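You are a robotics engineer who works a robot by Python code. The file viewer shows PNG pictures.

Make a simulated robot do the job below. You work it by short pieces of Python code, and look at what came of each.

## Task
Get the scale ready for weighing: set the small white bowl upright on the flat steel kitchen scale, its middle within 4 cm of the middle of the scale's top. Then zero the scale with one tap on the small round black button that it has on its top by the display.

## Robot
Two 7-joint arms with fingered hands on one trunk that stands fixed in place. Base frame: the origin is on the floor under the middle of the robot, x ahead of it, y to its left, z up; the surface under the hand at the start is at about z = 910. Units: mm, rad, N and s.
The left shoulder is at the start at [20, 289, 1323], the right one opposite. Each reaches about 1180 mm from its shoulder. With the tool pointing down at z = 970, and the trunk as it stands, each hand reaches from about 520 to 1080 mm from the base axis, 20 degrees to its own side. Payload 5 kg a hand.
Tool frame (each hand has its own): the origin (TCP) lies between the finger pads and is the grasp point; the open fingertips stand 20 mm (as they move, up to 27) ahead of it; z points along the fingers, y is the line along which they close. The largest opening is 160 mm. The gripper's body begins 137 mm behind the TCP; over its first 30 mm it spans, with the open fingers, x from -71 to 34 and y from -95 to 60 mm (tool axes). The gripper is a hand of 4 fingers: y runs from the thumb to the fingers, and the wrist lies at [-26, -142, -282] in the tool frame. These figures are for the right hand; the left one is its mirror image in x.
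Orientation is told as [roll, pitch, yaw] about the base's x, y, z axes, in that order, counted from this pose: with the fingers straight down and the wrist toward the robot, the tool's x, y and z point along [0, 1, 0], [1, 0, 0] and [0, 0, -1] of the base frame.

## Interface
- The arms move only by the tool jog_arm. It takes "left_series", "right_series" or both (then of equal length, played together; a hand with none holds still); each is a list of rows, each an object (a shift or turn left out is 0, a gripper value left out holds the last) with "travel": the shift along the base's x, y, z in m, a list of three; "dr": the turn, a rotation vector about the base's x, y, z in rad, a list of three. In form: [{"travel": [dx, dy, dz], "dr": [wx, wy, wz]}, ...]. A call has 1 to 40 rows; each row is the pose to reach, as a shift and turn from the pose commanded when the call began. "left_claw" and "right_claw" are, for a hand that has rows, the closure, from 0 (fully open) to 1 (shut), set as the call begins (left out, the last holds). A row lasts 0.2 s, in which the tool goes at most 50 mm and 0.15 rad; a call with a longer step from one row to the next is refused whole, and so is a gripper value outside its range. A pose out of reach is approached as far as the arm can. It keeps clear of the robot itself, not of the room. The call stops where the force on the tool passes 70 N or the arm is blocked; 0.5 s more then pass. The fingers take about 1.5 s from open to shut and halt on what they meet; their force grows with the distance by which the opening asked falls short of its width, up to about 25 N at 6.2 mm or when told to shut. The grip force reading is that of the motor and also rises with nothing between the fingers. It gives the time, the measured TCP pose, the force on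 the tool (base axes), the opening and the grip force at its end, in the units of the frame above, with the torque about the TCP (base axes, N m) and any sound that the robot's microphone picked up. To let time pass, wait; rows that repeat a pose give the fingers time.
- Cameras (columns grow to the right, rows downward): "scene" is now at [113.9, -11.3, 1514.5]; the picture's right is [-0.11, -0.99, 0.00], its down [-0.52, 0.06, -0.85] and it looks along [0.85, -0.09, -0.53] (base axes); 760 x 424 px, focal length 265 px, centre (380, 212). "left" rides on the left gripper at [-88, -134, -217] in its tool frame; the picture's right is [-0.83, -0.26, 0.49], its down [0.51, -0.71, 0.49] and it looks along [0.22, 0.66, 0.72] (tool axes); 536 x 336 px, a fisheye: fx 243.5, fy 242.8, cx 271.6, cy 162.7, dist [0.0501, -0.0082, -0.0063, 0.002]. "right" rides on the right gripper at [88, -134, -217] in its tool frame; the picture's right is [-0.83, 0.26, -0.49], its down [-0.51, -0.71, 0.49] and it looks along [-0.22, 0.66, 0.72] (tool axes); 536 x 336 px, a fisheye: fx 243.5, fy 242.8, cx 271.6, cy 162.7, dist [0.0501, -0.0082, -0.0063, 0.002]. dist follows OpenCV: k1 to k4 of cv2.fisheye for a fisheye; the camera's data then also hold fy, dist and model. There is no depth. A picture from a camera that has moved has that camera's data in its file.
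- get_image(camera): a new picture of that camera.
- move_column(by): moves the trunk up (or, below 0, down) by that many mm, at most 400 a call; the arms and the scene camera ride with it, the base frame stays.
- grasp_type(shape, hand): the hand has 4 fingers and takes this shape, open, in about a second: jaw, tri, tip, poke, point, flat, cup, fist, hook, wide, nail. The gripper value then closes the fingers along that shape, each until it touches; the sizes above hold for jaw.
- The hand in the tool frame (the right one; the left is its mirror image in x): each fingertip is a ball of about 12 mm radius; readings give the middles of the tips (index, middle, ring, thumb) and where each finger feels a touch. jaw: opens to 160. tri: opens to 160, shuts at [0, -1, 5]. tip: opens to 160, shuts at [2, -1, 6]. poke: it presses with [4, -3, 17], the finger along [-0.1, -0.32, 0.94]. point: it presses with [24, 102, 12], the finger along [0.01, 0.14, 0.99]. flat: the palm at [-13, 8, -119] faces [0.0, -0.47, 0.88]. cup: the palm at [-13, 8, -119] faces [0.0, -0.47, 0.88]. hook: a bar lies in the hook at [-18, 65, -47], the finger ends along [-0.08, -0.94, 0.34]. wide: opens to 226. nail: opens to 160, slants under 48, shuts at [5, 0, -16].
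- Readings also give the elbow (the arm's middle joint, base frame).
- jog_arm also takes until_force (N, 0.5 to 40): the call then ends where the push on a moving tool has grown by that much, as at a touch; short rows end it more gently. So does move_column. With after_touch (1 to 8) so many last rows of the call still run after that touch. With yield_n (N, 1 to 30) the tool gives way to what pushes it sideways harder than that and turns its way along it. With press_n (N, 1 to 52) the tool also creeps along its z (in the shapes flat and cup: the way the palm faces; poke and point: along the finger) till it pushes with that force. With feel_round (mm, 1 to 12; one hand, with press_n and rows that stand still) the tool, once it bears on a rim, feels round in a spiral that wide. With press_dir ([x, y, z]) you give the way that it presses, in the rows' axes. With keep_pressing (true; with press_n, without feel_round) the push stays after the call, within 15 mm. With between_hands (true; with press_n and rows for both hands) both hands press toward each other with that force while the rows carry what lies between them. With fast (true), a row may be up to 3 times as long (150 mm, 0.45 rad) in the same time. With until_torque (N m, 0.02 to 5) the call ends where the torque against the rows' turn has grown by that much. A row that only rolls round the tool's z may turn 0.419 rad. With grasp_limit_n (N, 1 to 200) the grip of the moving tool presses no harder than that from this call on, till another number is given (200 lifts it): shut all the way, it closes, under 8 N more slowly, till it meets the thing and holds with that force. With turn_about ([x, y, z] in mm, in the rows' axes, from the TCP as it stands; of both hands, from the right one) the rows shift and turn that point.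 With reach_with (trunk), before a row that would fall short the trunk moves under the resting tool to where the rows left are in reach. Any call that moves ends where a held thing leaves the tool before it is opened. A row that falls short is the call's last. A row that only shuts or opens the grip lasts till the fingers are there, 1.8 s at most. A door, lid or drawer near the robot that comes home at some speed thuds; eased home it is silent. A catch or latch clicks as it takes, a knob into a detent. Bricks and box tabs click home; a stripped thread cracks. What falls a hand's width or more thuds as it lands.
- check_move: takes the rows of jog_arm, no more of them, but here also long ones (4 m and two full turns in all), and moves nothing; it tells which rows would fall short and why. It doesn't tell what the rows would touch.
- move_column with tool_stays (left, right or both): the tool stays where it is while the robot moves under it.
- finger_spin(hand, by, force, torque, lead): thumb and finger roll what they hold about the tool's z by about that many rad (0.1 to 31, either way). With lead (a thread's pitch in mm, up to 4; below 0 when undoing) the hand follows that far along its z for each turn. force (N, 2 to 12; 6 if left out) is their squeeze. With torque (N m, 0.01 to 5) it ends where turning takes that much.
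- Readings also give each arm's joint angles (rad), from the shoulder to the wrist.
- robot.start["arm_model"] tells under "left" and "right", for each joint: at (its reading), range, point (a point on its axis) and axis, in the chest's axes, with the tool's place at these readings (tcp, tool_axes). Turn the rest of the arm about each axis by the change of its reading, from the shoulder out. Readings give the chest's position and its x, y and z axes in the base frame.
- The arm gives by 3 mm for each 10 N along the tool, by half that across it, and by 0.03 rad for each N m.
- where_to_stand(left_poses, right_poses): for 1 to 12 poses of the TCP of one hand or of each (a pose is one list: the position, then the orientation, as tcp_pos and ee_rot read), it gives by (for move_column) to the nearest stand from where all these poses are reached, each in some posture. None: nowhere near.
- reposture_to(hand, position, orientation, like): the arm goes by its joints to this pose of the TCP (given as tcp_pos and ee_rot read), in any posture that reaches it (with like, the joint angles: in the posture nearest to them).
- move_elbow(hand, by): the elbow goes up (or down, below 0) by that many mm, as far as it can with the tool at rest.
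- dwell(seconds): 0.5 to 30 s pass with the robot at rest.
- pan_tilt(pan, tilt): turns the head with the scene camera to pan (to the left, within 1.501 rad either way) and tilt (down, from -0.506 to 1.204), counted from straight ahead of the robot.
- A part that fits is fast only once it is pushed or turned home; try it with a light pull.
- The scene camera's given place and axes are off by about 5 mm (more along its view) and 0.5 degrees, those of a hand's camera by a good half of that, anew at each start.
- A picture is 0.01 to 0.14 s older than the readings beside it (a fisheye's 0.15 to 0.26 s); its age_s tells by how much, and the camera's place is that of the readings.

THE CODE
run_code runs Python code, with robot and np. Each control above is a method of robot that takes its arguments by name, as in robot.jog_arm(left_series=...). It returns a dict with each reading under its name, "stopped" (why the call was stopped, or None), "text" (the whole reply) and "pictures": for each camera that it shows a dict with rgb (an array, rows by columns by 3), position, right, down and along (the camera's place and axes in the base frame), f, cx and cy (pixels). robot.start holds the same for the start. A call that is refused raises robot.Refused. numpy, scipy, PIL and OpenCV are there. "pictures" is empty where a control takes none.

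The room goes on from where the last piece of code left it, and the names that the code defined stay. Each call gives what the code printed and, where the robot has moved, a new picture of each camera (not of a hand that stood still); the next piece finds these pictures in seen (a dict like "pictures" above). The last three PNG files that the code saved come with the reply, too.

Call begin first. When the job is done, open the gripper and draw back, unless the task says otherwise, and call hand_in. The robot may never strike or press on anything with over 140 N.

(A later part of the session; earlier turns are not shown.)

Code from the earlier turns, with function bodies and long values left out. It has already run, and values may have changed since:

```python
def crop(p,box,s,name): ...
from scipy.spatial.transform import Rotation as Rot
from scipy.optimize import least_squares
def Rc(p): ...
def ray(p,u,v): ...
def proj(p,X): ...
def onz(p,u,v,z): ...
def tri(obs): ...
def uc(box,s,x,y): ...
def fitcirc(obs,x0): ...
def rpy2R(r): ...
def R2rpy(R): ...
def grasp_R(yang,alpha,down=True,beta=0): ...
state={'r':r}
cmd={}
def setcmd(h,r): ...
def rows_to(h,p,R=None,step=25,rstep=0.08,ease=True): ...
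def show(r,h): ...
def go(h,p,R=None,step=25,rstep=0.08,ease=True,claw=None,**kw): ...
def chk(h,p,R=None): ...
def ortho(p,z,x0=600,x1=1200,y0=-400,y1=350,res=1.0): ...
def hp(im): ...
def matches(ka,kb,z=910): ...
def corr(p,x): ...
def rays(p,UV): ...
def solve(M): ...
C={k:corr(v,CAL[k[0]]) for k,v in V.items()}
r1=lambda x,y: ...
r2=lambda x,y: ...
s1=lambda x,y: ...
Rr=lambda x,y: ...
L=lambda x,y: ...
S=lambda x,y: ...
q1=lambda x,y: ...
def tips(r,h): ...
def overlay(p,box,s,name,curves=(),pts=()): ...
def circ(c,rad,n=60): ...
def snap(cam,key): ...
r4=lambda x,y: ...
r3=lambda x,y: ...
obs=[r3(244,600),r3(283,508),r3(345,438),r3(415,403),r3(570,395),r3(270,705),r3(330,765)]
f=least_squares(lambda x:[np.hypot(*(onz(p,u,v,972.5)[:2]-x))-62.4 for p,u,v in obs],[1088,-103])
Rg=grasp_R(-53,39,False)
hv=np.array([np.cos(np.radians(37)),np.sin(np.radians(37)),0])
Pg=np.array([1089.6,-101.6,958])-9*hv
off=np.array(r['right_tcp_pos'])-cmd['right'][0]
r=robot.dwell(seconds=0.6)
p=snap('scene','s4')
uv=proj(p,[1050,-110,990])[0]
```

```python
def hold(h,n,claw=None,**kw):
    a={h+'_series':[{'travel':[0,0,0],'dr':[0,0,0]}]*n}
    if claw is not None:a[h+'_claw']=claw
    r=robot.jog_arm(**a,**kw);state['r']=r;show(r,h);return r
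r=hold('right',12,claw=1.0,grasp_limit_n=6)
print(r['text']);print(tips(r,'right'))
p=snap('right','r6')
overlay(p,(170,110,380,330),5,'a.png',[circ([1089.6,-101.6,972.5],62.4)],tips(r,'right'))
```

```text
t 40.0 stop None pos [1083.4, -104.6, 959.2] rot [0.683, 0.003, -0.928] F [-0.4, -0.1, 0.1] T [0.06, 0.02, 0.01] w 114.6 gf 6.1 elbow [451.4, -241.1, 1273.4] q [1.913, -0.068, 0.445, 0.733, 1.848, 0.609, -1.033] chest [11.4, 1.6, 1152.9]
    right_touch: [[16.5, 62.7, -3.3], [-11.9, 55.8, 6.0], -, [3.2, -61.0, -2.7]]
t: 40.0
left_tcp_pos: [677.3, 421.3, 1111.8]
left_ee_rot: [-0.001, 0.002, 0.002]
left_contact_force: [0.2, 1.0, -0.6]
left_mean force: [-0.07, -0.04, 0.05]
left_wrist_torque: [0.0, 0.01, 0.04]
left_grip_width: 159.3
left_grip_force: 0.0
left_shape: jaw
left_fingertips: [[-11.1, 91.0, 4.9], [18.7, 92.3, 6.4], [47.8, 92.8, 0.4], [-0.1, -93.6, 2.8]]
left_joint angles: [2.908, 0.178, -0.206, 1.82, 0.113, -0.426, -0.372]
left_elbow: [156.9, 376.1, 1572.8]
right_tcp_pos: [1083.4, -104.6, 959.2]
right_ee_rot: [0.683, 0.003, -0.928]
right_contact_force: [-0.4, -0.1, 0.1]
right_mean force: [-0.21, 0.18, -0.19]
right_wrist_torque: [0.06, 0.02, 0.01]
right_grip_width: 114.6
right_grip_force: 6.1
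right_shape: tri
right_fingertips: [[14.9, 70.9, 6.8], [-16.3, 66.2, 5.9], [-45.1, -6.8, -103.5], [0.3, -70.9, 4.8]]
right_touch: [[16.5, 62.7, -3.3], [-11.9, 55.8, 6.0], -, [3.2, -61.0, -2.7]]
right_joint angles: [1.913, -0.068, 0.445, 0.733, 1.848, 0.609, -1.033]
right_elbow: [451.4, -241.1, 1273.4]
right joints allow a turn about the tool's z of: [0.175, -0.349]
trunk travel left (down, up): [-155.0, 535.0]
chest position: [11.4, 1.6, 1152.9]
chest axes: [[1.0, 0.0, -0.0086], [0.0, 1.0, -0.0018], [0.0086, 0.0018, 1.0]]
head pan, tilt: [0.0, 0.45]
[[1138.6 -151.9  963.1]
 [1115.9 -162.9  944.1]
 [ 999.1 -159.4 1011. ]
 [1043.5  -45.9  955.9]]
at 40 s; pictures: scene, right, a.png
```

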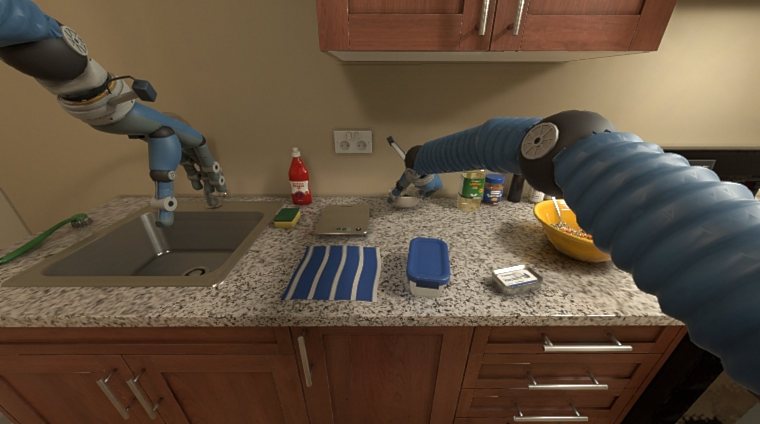

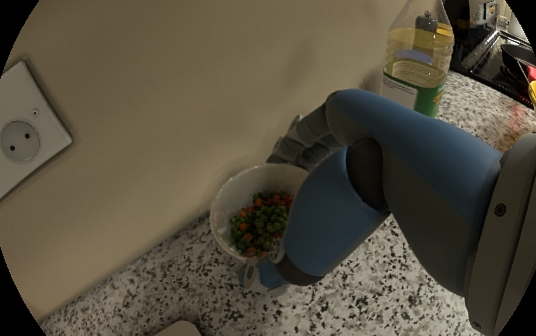

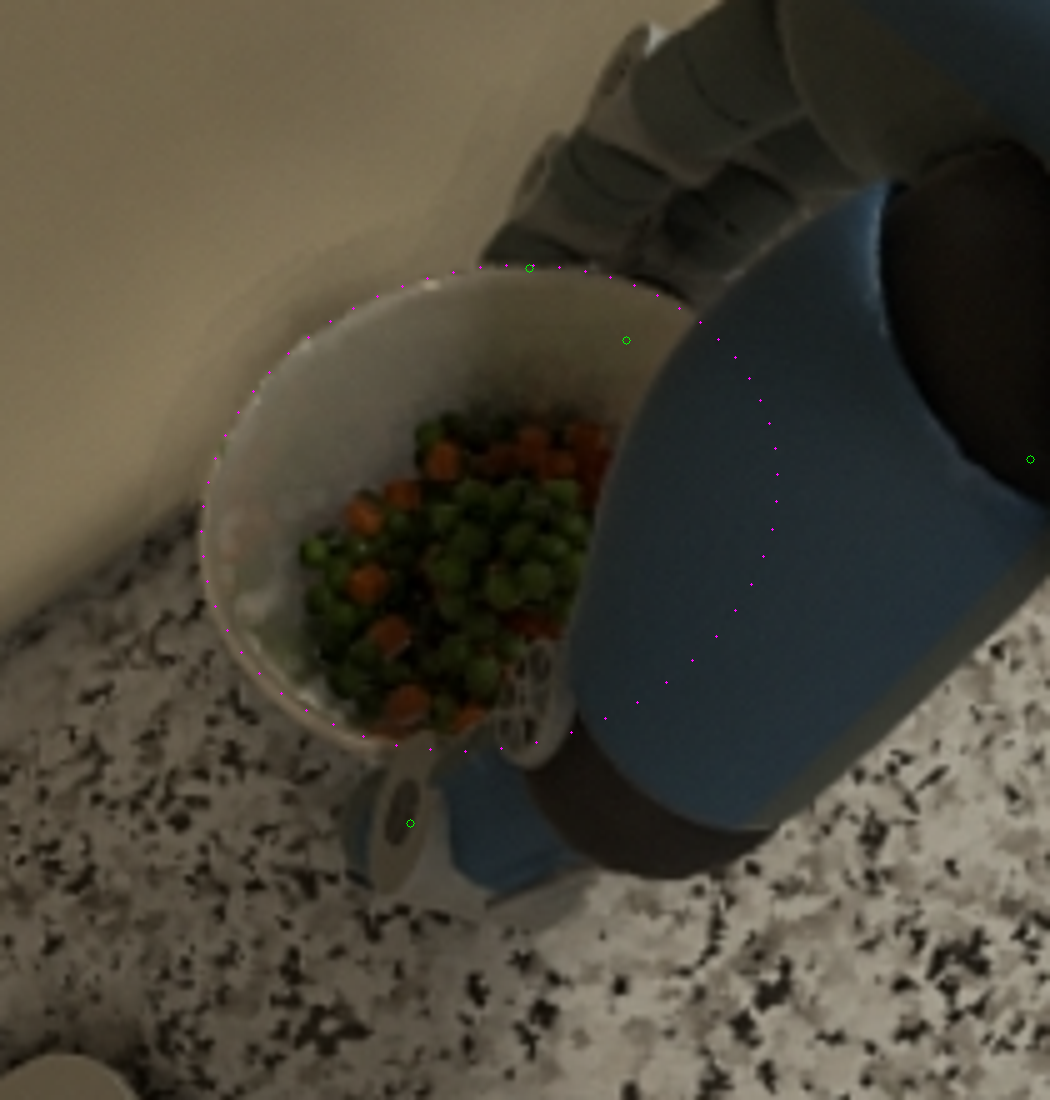

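```python
r=hold('right',5,claw=1.0,grasp_limit_n=12)
Rh=rpy2R(r['right_ee_rot']);Ph=np.array(r['right_tcp_pos'])
b_tool=Rh.T@(np.array([1089.6,-101.6,972.5])-Ph);n_tool=Rh.T@np.array([0,0,1.])
rim_tool=(circ([1089.6,-101.6,972.5],62.4)-Ph)@Rh
r=go('right',cmd['right'][0]+[-3,0,15],step=3)
r=robot.dwell(seconds=0.8);show(r,'right');print(r['right_mean force'])
def rimnow(r): return np.array(r['right_tcp_pos'])+rim_tool@rpy2R(r['right_ee_rot']).T
p=snap('right','r7')
overlay(p,(170,110,380,330),5,'a.png',[rimnow(r)],tips(r,'right'))
```

```text
t 41.1 stop None pos [1083.6, -104.6, 958.9] rot [0.681, 0.004, -0.926] F [0.9, 1.1, 0.8] T [0.04, 0.08, 0.04] w 111.6 gf 12.6 elbow [447.5, -246.8, 1273.5] q [1.913, -0.07, 0.445, 0.731, 1.848, 0.611, -1.035] chest [11.6, 1.5, 1152.9]
    right_touch: [[16.3, 62.6, -1.7], [-11.6, 56.1, 5.7], -, [2.9, -59.8, -2.2]]
t 43.1 stop None pos [1080.7, -105.9, 972.6] rot [0.684, 0.001, -0.927] F [-0.1, 0.2, -3.1] T [-0.05, 0.03, 0.01] w 111.6 gf 11.8 elbow [446.7, -245.3, 1284.1] q [1.941, -0.063, 0.452, 0.754, 1.848, 0.62, -1.035] chest [10.6, 1.8, 1151.9]
    right_touch: [[15.8, 62.2, -1.8], [-12.3, 56.2, 6.3], -, [2.6, -59.1, -0.9]]
t 43.9 stop None pos [1080.8, -106.0, 972.3] rot [0.684, 0.001, -0.927] F [0.5, -0.6, -4.3] T [-0.02, 0.0, 0.0] w 112.1 gf 11.7 elbow [446.7, -245.3, 1284.1] q [1.939, -0.063, 0.454, 0.754, 1.848, 0.62, -1.037] chest [10.6, 1.8, 1151.9]
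    right_touch: [[15.7, 61.6, -1.9], [-12.9, 55.8, 6.5], -, [2.3, -59.7, -1.5]]
[0.33, 0.06, -3.39]
at 44 s; pictures: scene, right, a.png
```

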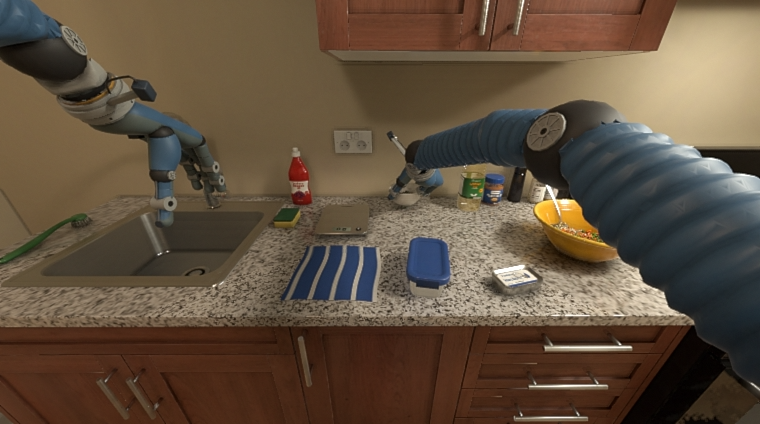

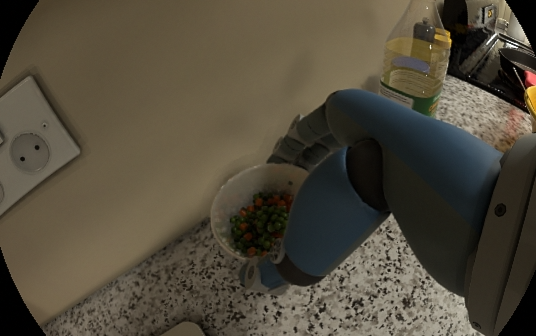

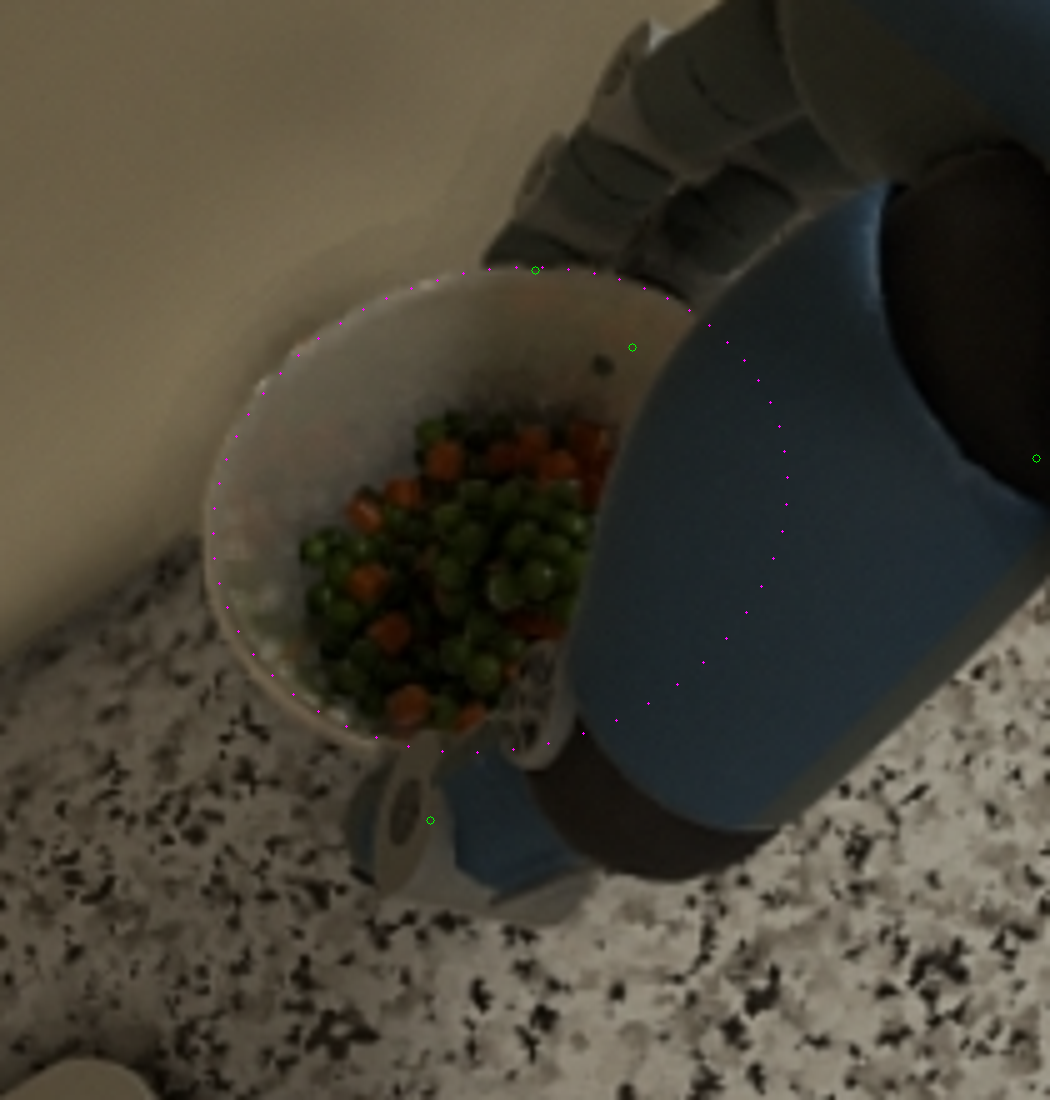

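```python
Bt=np.array([955,125,972.5+17])   # rim centre once it stands on the scale
Rt=Rot.from_euler('z',12,degrees=True).as_matrix()@Rg
Pt=Bt-Rt@b_tool;print(Pt)
print(chk('right',Pt+[0,0,40],Rt))
r=go('right',[1055,-105,1015],step=8)
t=chk('right',Pt+[0,0,40],Rt);print(t)
if t.startswith('every row'):
    r=go('right',Pt+[0,0,40],Rt,step=14)
    r=robot.dwell(seconds=0.8);show(r,'right');print(r['right_mean force'])
    p=snap('right','r8')
    overlay(p,(130,110,380,336),4,'a.png',[rimnow(r)],tips(r,'right'))
    p=snap('left','l1')
    crop(p,(300,0,536,150),5,'b.png')
```

```text
[949.8 120.8 975.9]
every row is in reach
right fingertips at the last pose, as now bent (base frame): [[1012.0, 87.0, 1022.0], [993.0, 73.0, 1002.0], [879.0, 50.0, 1068.0], [898.0, 170.0, 1012.0]]
t 46.4 stop None pos [1054.9, -105.5, 1015.4] rot [0.685, 0.0, -0.931] F [0.2, -0.3, -3.1] T [-0.02, 0.01, 0.0] w 112.1 gf 12.4 elbow [426.3, -257.6, 1337.8] q [2.065, -0.04, 0.45, 0.911, 1.824, 0.627, -0.967] chest [10.4, 1.8, 1151.9]
    right_touch: [[16.5, 61.9, -1.9], [-12.1, 56.3, 6.7], -, [3.3, -60.0, -1.0]]
every row is in reach
right fingertips at the last pose, as now bent (base frame): [[1012.0, 87.0, 1022.0], [993.0, 73.0, 1002.0], [879.0, 50.0, 1068.0], [899.0, 170.0, 1013.0]]
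t 52.2 stop None pos [949.5, 121.8, 1015.1] rot [0.681, 0.005, -0.718] F [-0.3, 0.2, -3.7] T [-0.04, 0.0, 0.01] w 111.2 gf 12.6 elbow [388.1, -163.7, 1373.6] q [2.18, -0.239, 0.543, 1.093, 1.759, 0.613, -0.798] chest [9.6, 3.3, 1151.2]
    right_touch: [[15.8, 61.5, -2.7], [-11.2, 54.8, 5.8], -, [2.3, -60.2, 0.7]]
t 53.0 stop None pos [949.4, 121.7, 1015.3] rot [0.68, 0.003, -0.719] F [-0.5, -0.1, -3.5] T [-0.03, 0.01, -0.04] w 112.1 gf 11.3 elbow [388.1, -163.7, 1373.6] q [2.182, -0.239, 0.543, 1.094, 1.759, 0.613, -0.798] chest [9.5, 3.3, 1151.2]
    right_touch: [[16.2, 61.7, -3.9], [-12.0, 54.3, 6.3], -, [3.3, -60.6, 0.2]]
[-0.02, 0.27, -3.39]
at 53 s; pictures: scene, right, a.png, b.png
```

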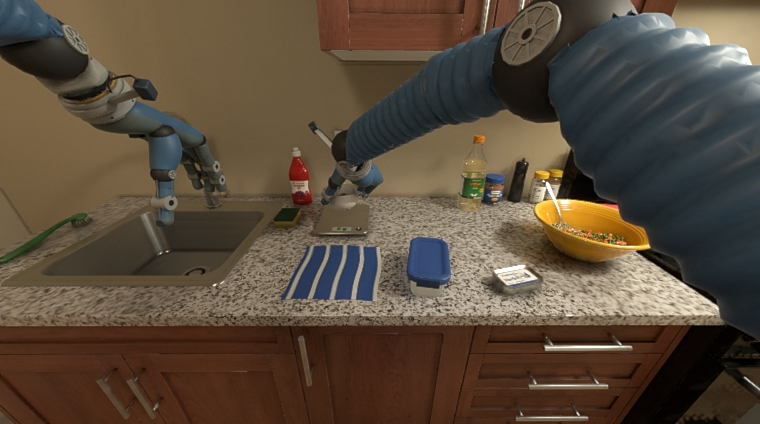

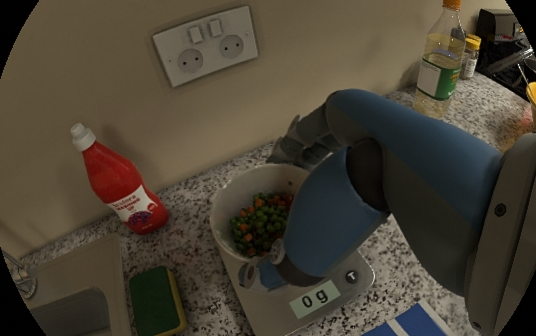

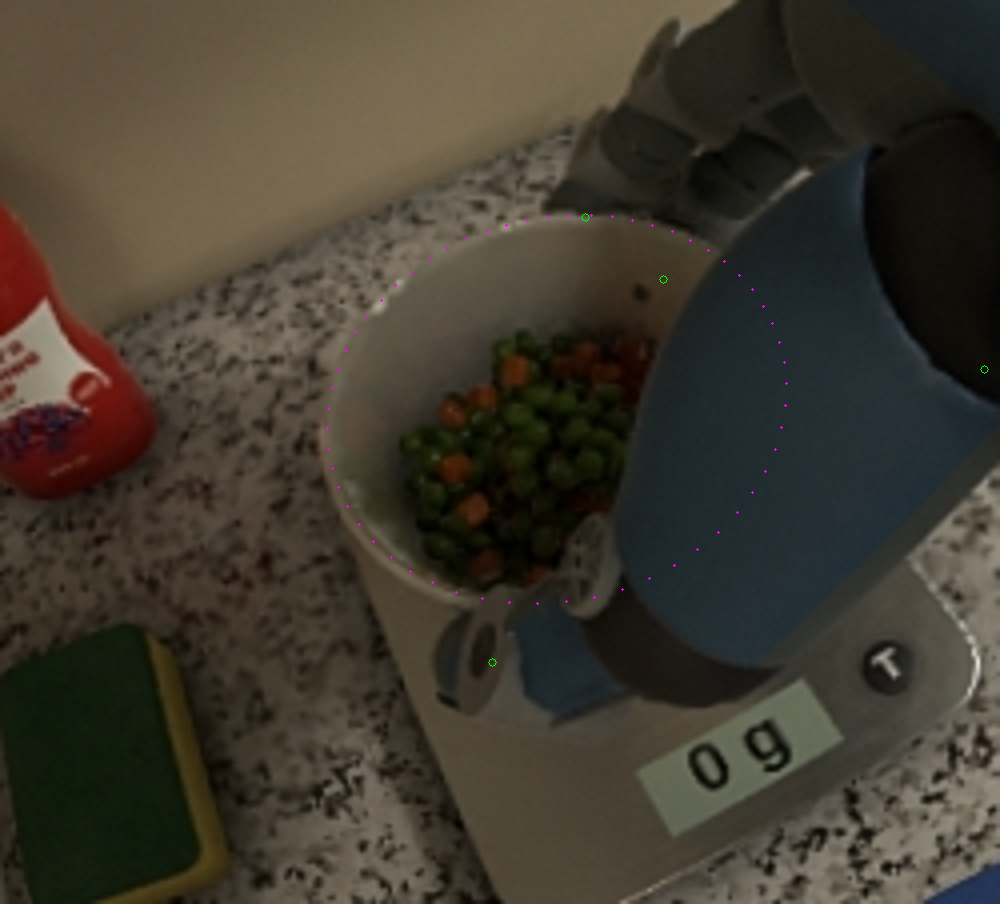

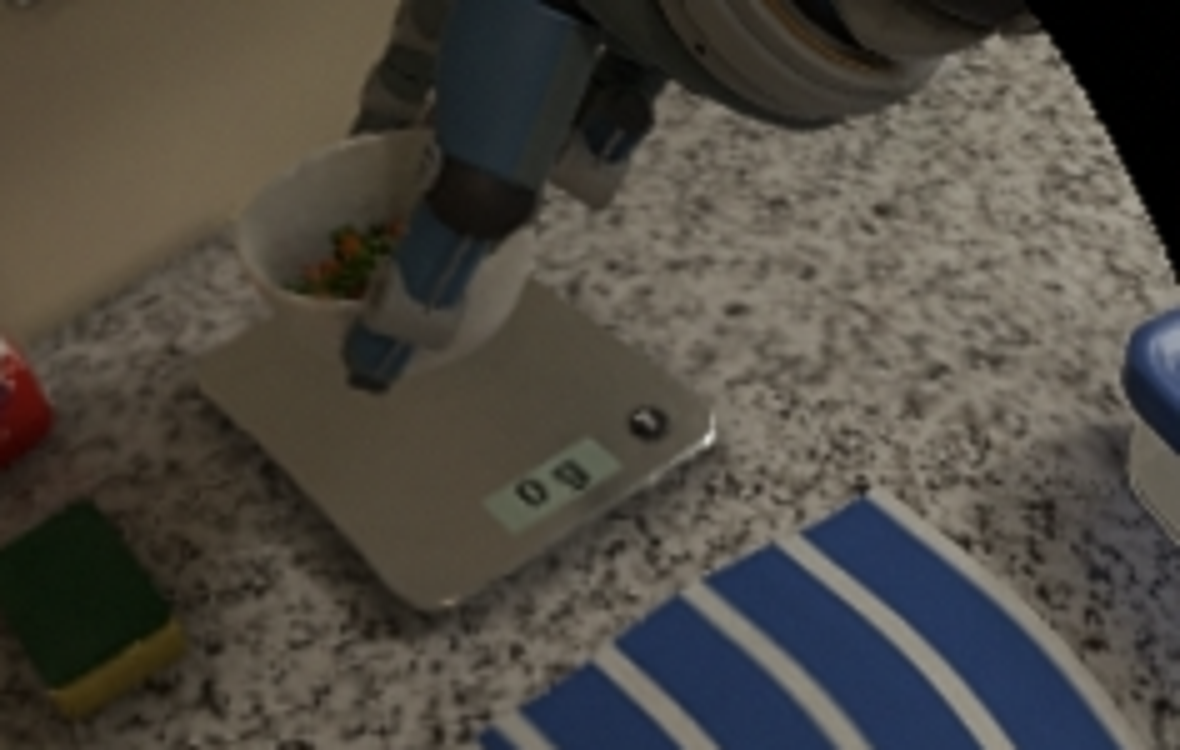

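```python
r=go('right',Pt+[0,0,10],step=6)
r=go('right',Pt+[0,0,-8],step=1.2,ease=False,until_force=3)
r=robot.dwell(seconds=0.8);show(r,'right');print(r['right_mean force'])
p=snap('right','r9')
overlay(p,(130,110,400,336),4,'a.png',[rimnow(r)],tips(r,'right'))
```

```text
t 55.0 stop None pos [949.3, 121.8, 986.6] rot [0.68, 0.003, -0.719] F [0.3, 0.4, -3.8] T [0.0, 0.02, -0.01] w 112.3 gf 12.0 elbow [394.2, -160.6, 1362.6] q [2.152, -0.255, 0.513, 1.101, 1.716, 0.585, -0.733] chest [9.6, 3.3, 1151.2]
    right_touch: [[16.0, 62.2, -2.6], [-12.0, 55.1, 5.9], -, [3.0, -61.1, 0.2]]
t 58.0 stop stopped in row 12 (right hand): the force on the tool changed by as much as was asked; the commanded pose now lies on the row's line, as far along as the tool got pos [950.0, 121.1, 976.6] rot [0.682, 0.002, -0.717] F [0.8, -0.8, -1.1] T [-0.02, -0.06, 0.01] w 112.2 gf 11.7 elbow [401.0, -167.5, 1355.2] q [2.121, -0.232, 0.557, 1.107, 1.627, 0.613, -0.693] chest [9.5, 3.5, 1151.9]
    right_touch: [[15.8, 61.8, -2.9], [-11.9, 55.1, 5.9], -, [3.2, -61.0, -0.1]]
    stopped in row 12 (right hand): the force on the tool changed by as much as was asked; the commanded pose now lies on the row's line, as far along as the tool got
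t 58.8 stop None pos [950.0, 121.1, 976.6] rot [0.682, 0.002, -0.717] F [0.1, -0.2, -0.5] T [-0.04, -0.01, 0.05] w 112.5 gf 12.6 elbow [401.0, -167.5, 1355.2] q [2.121, -0.232, 0.557, 1.107, 1.627, 0.613, -0.691] chest [9.6, 3.5, 1151.9]
    right_touch: [[15.7, 62.2, -2.7], [-12.5, 54.8, 6.0], -, [2.9, -61.7, 0.0]]
[0.42, -0.23, -0.67]
at 59 s; pictures: scene, right, a.png
```

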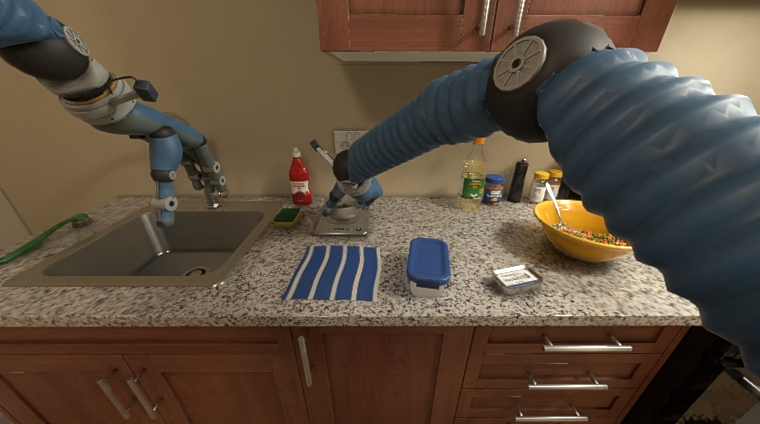

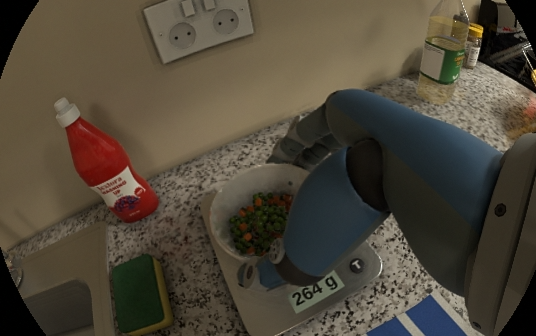

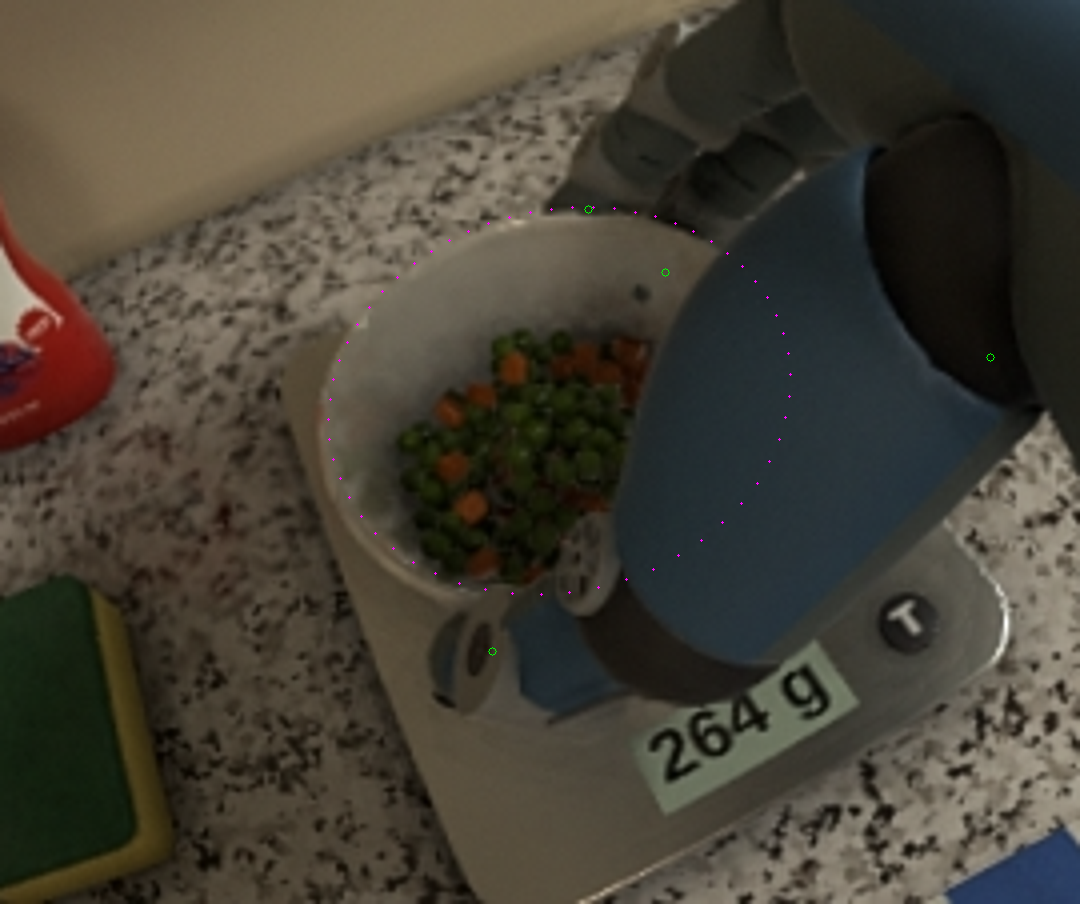

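```python
r=hold('right',4,claw=1.0,grasp_limit_n=3)
r=hold('right',7,claw=0.03)
print(r['right_fingertips'])
h2=np.array([np.cos(np.radians(49)),np.sin(np.radians(49)),0])
p0=cmd['right'][0].copy()
r=go('right',p0-8*h2+[0,0,55],step=6,until_force=3)
r=robot.dwell(seconds=0.6);show(r,'right')
p=snap('right','r10')
overlay(p,(130,110,400,336),4,'a.png',[circ([955,125,990],62.4)],tips(r,'right'))
```

```text
t 60.3 stop None pos [949.9, 121.4, 976.5] rot [0.68, 0.007, -0.717] F [0.8, 0.4, -1.9] T [-0.03, -0.01, -0.01] w 112.2 gf 2.7 elbow [406.8, -167.3, 1352.4] q [2.121, -0.232, 0.559, 1.105, 1.63, 0.614, -0.696] chest [9.6, 3.6, 1151.9]
    right_touch: [[15.7, 62.0, -2.8], [-12.6, 55.5, 5.9], -, [3.4, -60.7, 0.4]]
t 66.6 stop None pos [950.2, 121.6, 976.6] rot [0.683, 0.004, -0.715] F [0.3, -0.8, -0.1] T [-0.03, -0.03, 0.02] w 149.8 gf 0.1 elbow [404.1, -167.7, 1353.0] q [2.119, -0.232, 0.559, 1.103, 1.63, 0.614, -0.696] chest [9.5, 3.5, 1151.9]
[[14.6, 89.7, 5.4], [-14.4, 90.1, 6.1], [-45.3, -10.4, -87.1], [0.0, -91.1, 2.9]]
t 70.0 stop None pos [942.8, 116.6, 1031.8] rot [0.679, 0.005, -0.719] F [-0.1, 0.4, 0.5] T [-0.02, 0.03, -0.01] w 149.8 gf 0.0 elbow [390.7, -184.5, 1380.6] q [2.183, -0.188, 0.62, 1.122, 1.682, 0.661, -0.789] chest [9.4, 3.5, 1151.9]
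t 70.6 stop None pos [942.8, 116.6, 1032.0] rot [0.683, 0.003, -0.718] F [0.3, -0.1, 0.0] T [0.02, 0.03, -0.02] w 149.8 gf 0.0 elbow [390.7, -184.5, 1380.6] q [2.185, -0.187, 0.62, 1.122, 1.681, 0.661, -0.789] chest [9.4, 3.4, 1151.9]
at 71 s; pictures: scene, right, a.png
```

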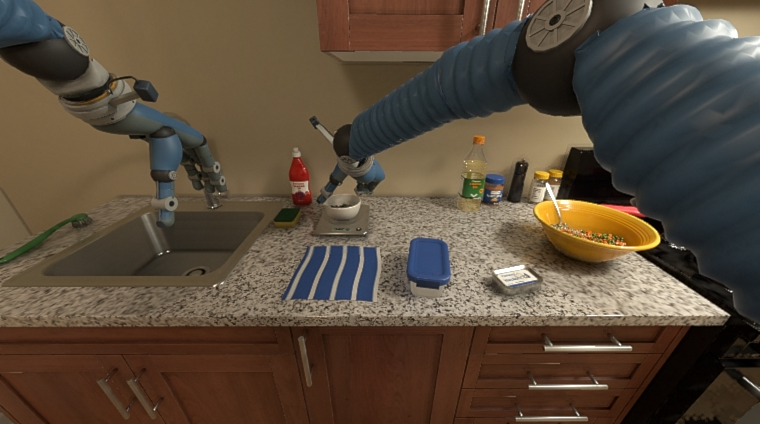

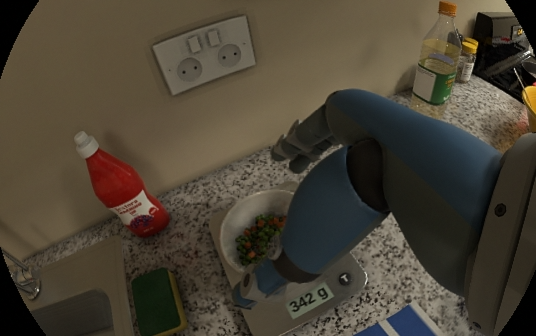

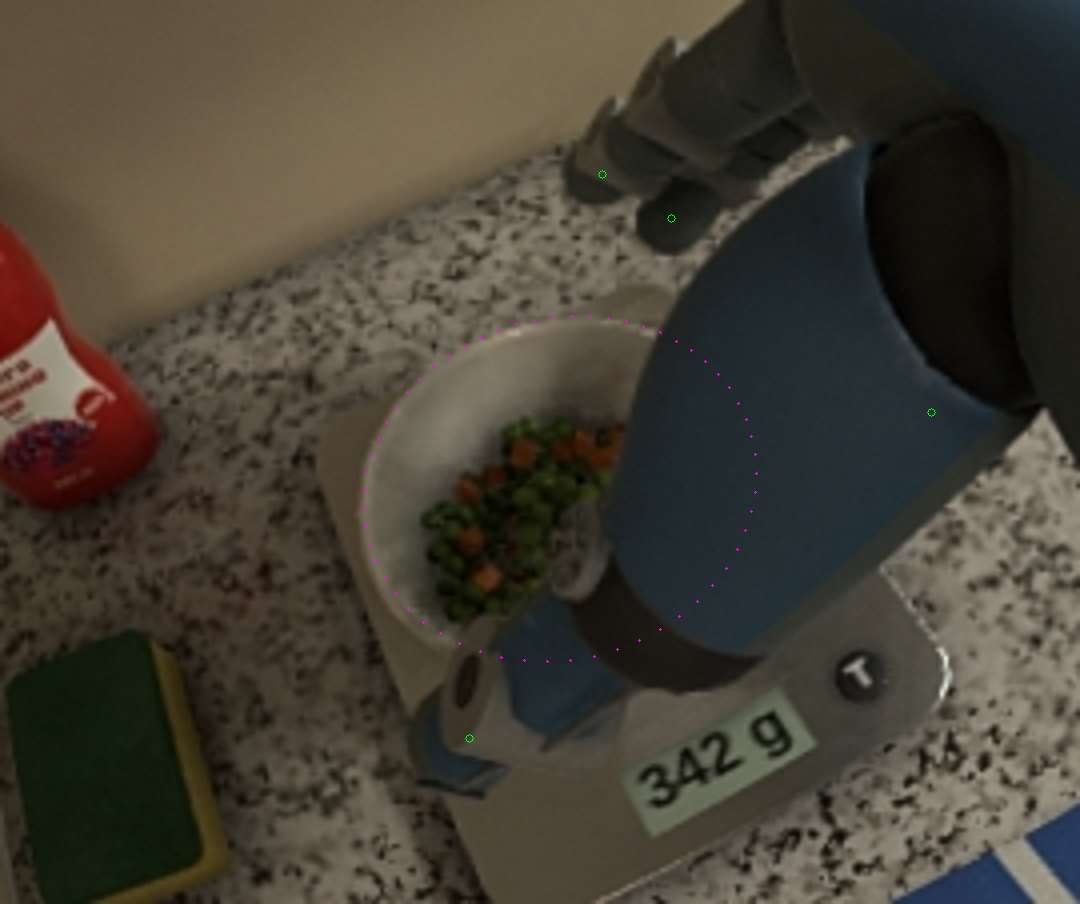

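```python
r=go('right',[900,70,1085],step=18)
Rp=rpy2R([0,0,0.15])
t=chk('right',[760,-20,1070],Rp);print(t)
r=go('right',[760,-20,1070],Rp,step=20,rstep=0.07)
r=robot.grasp_type(shape='point',hand='right');show(r,'right');print(r['right_fingertips'])
r=robot.dwell(seconds=0.6);print(r['text'])
p=snap('right','r11')
crop(p,(100,60,400,300),4,'a.png')
p=snap('left','l2')
crop(p,(300,0,536,200),5,'b.png')
```

```text
t 72.4 stop None pos [899.0, 72.0, 1084.4] rot [0.684, 0.005, -0.719] F [-0.5, 0.8, 0.7] T [0.02, -0.02, 0.01] w 149.8 gf 0.1 elbow [349.7, -225.4, 1447.3] q [2.363, -0.096, 0.614, 1.354, 1.672, 0.637, -0.731] chest [8.5, 2.7, 1152.9]
every row is in reach
right fingertips at the last pose, as now bent (base frame): [[846.0, 9.0, 1063.0], [850.0, -21.0, 1063.0], [755.0, -66.0, 1156.0], [670.0, -33.0, 1066.0]]
t 77.9 stop None pos [758.9, -19.8, 1069.5] rot [0.001, 0.003, 0.15] F [-0.7, 0.5, -0.1] T [-0.05, 0.01, 0.0] w 149.8 gf 0.0 elbow [338.5, -360.4, 1460.2] q [2.395, 0.216, 0.845, 1.546, 1.862, 0.817, -2.114] chest [8.9, 2.0, 1151.1]
t 79.5 stop None pos [758.9, -19.7, 1069.5] rot [0.0, 0.004, 0.15] F [0.6, 0.0, -0.3] T [0.01, -0.04, -0.04] w 0.0 gf 0.0 elbow [336.7, -359.3, 1460.9] q [2.393, 0.215, 0.845, 1.543, 1.864, 0.82, -2.115] chest [8.9, 2.0, 1151.2]
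[[25.0, 107.4, -3.5], [-16.5, -13.1, -81.2], [-46.1, -14.2, -93.5], [31.0, 51.7, -43.2]]
t: 80.1
left_tcp_pos: [677.3, 421.3, 1111.9]
left_ee_rot: [-0.001, 0.002, 0.002]
left_contact_force: [-0.3, -0.1, 0.1]
left_mean force: [-0.06, -0.18, 0.41]
left_wrist_torque: [-0.02, 0.01, 0.01]
left_grip_width: 159.3
left_grip_force: 0.0
left_shape: jaw
left_fingertips: [[-11.1, 91.0, 4.9], [18.7, 92.3, 6.4], [47.8, 92.8, 0.4], [-0.1, -93.6, 2.8]]
left_joint angles: [2.904, 0.178, -0.204, 1.815, 0.113, -0.428, -0.372]
left_elbow: [158.9, 373.4, 1568.6]
right_tcp_pos: [759.2, -18.8, 1069.6]
right_ee_rot: [0.001, 0.003, 0.15]
right_contact_force: [0.5, 0.0, 0.3]
right_mean force: [-0.2, 0.12, -0.08]
right_wrist_torque: [-0.02, -0.03, -0.03]
right_grip_width: 0.0
right_grip_force: 0.2
right_shape: point
right_fingertips: [[24.3, 101.2, 0.7], [-17.3, -10.7, -90.1], [-45.0, -15.2, -98.9], [28.9, 48.5, -42.9]]
right_joint angles: [2.393, 0.216, 0.845, 1.545, 1.861, 0.817, -2.112]
right_elbow: [336.8, -361.8, 1458.8]
trunk travel left (down, up): [-155.0, 535.0]
chest position: [9.0, 2.0, 1151.1]
chest axes: [[1.0, 0.0, -0.0073], [0.0, 1.0, -0.0016], [0.0073, 0.0016, 1.0]]
head pan, tilt: [0.0, 0.45]
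at 80 s; pictures: scene, right, a.png, b.png
```

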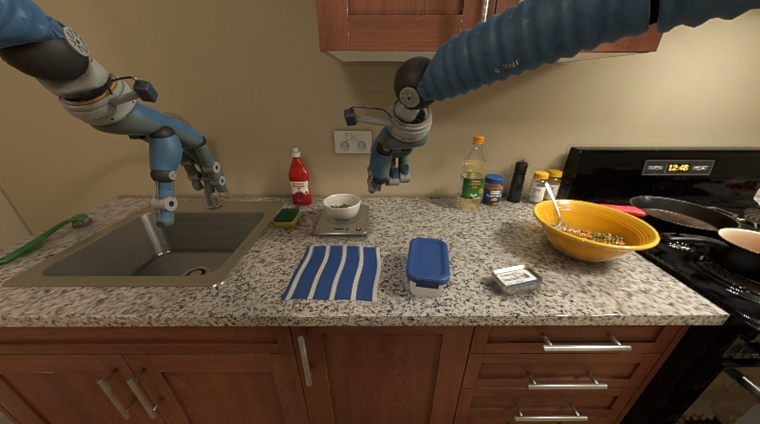

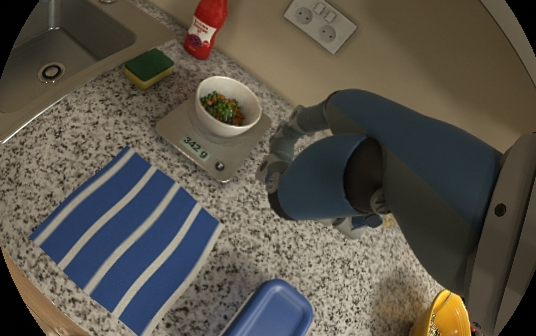

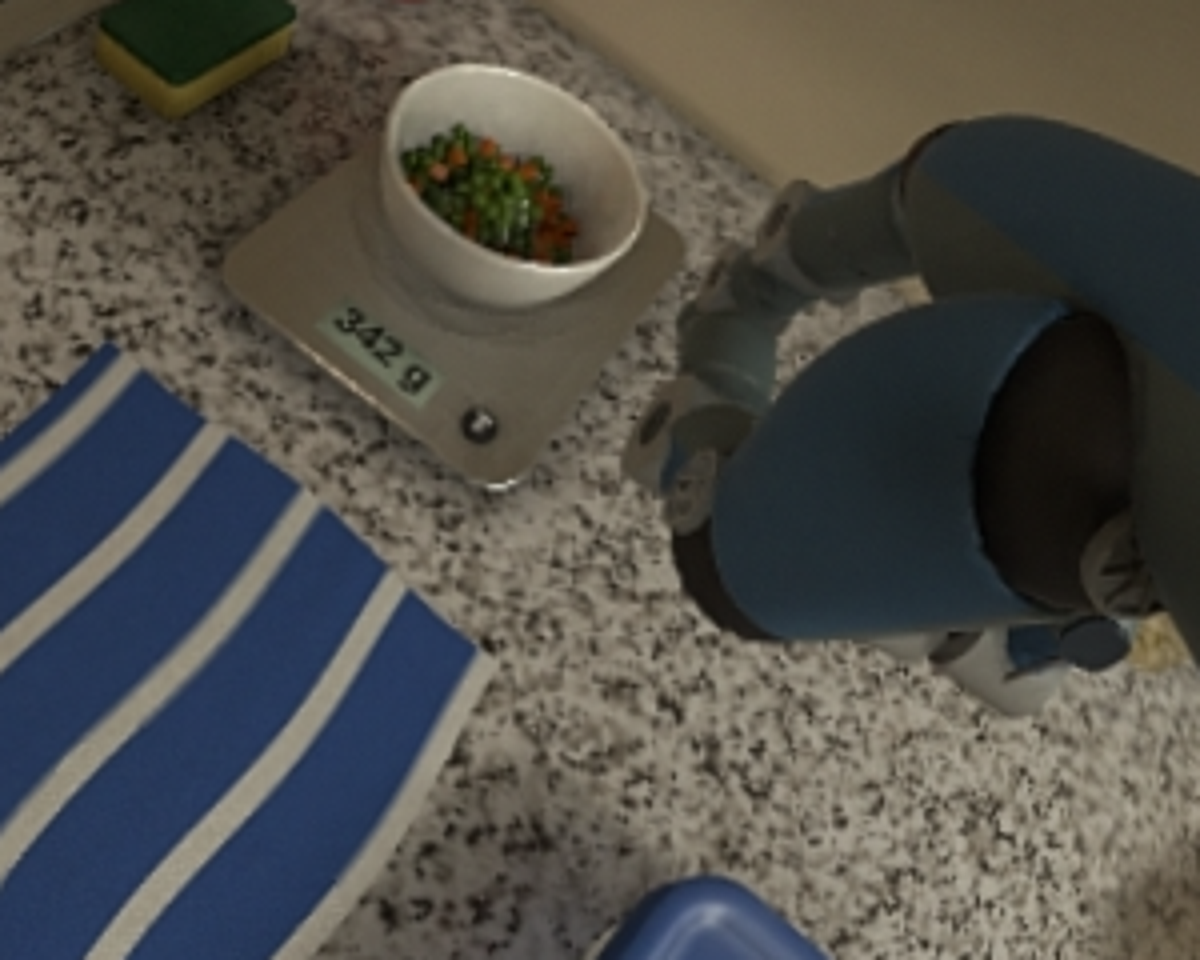

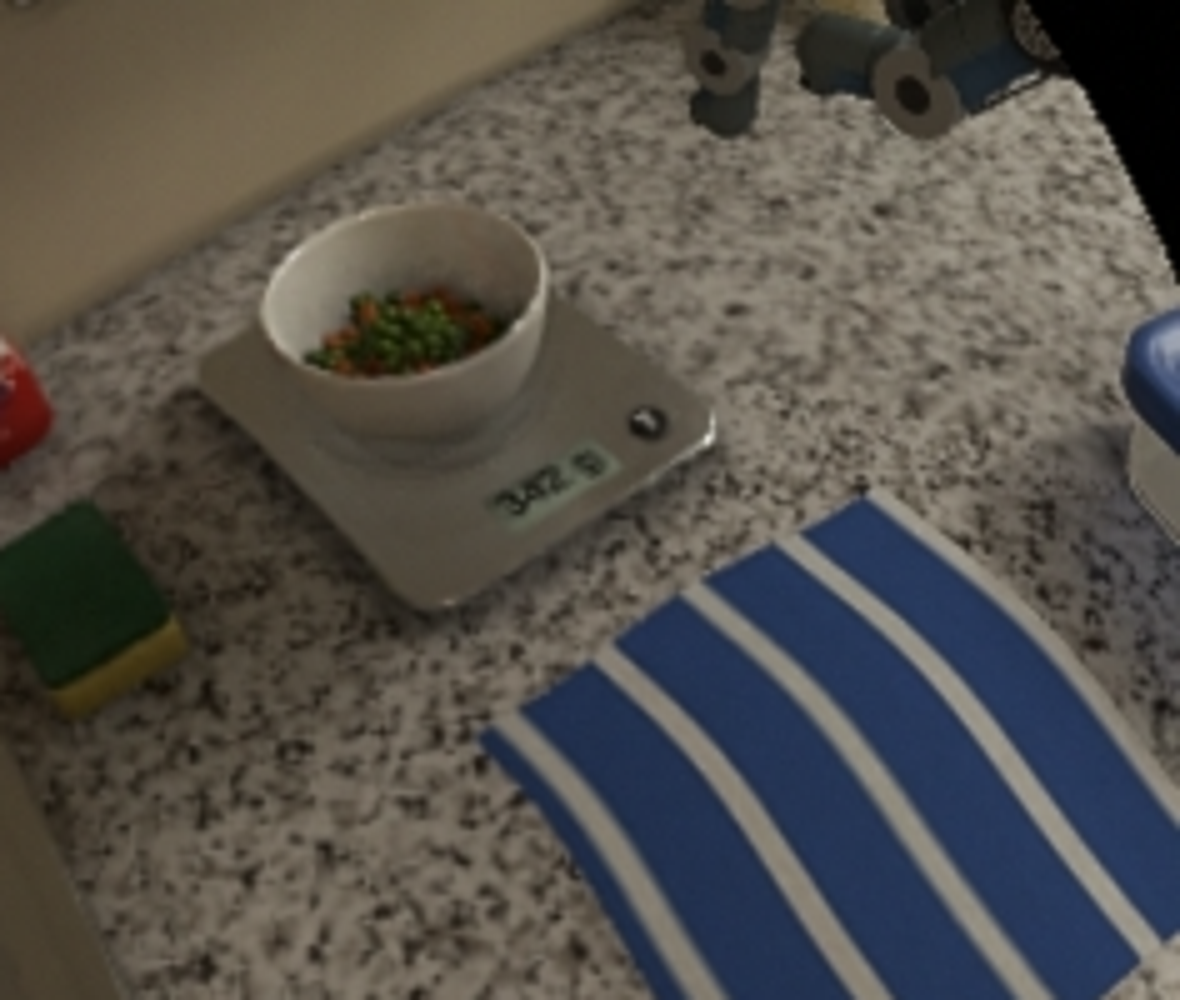

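```python
a11=lambda x,y:(C['r11'],100+x/4,60+y/4)
l2=lambda x,y:(C['l2'],300+x/5,y/5)
a10=lambda x,y:(C['r10'],130+x/4,110+y/4)
a8=lambda x,y:(C['r8'],130+x/4,110+y/4)
Bn,e=tri([a11(480,425),l2(647,422),a10(860,676),a8(887,667),q1(400,772),L(632,724),Rr(302,435)]);print(Bn,e)
print(fitcirc([a11(393,130),a11(420,85),a11(480,67),a11(570,100),a11(643,200),a11(610,258),a11(545,270),a11(440,225),l2(266,305),l2(320,235),l2(420,205),l2(510,220),l2(545,275),l2(500,340),l2(400,378),l2(300,362)],[955,125,990,62]))
tipt=np.array(r['right_fingertips'][0])
Rp=rpy2R([0,0,0.1])
Phov=Bn+[0,0,12+15]-Rp@tipt;print(Phov)
print(chk('right',Phov,Rp))
r=go('right',Phov+[0,0,60],Rp,step=15)
r=go('right',Phov,Rp,step=6,until_force=3)
r=robot.dwell(seconds=0.8);show(r,'right');print(tips(r,'right'))
p=snap('right','r12');overlay(p,(180,60,360,220),6,'a.png',[circ(Bn,9.5,20)],[tips(r,'right')[0]])
p=snap('left','l3');overlay(p,(370,10,490,110),9,'b.png',[circ(Bn,9.5,20)],[tips(r,'right')[0]])
```

```text
[864.2  66.6 933. ] [array([ 0.4, -0.3]), array([0. , 1.1]), array([ 0. , -0.5]), array([ 0.9, -0.5]), array([ 0.5, -0.7]), array([0.2, 0. ]), array([-0.6, -0.1])]
(array([949. , 124.9, 995.5,  61.1]), array([ 0.3, -0.7,  0.2, -3.5, -1. , -0.1,  1.4,  2.1,  1.8,  2. ,  0.3,
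        1.2, -0.5, -2.7, -1.1,  0.4]))
[765.9  32.4 960.7]
every row is in reach
right fingertips at the last pose, as now bent (base frame): [[863.0, 67.0, 960.0], [756.0, 15.0, 1050.0], [755.0, -13.0, 1059.0], [811.0, 67.0, 1003.0]]
t 82.2 stop None pos [764.9, 31.2, 1019.5] rot [0.001, 0.001, 0.104] F [-0.6, 0.7, 0.6] T [-0.04, 0.02, 0.02] w 0.0 gf 0.1 elbow [357.2, -305.8, 1447.8] q [2.335, 0.091, 0.822, 1.503, 1.81, 0.789, -1.953] chest [9.1, 2.5, 1151.1]
t 85.7 stop None pos [766.5, 33.3, 960.7] rot [0.001, 0.001, 0.105] F [-0.4, 0.4, 0.4] T [0.02, -0.02, 0.03] w 0.0 gf 0.0 elbow [370.6, -289.4, 1429.5] q [2.295, 0.056, 0.754, 1.543, 1.726, 0.7, -1.84] chest [9.5, 1.3, 1151.4]
t 86.5 stop None pos [766.6, 33.2, 960.7] rot [0.001, 0.001, 0.104] F [0.2, -0.7, 0.5] T [0.02, -0.03, 0.03] w 0.0 gf 0.0 elbow [370.6, -289.4, 1429.5] q [2.295, 0.056, 0.754, 1.543, 1.724, 0.7, -1.838] chest [9.4, 1.3, 1151.5]
[[ 864.7   67.9  959.9]
 [ 757.9   14.8 1050.8]
 [ 756.3  -13.2 1059.6]
 [ 811.9   66.9 1003.6]]
at 87 s; pictures: scene, right, a.png, b.png
```

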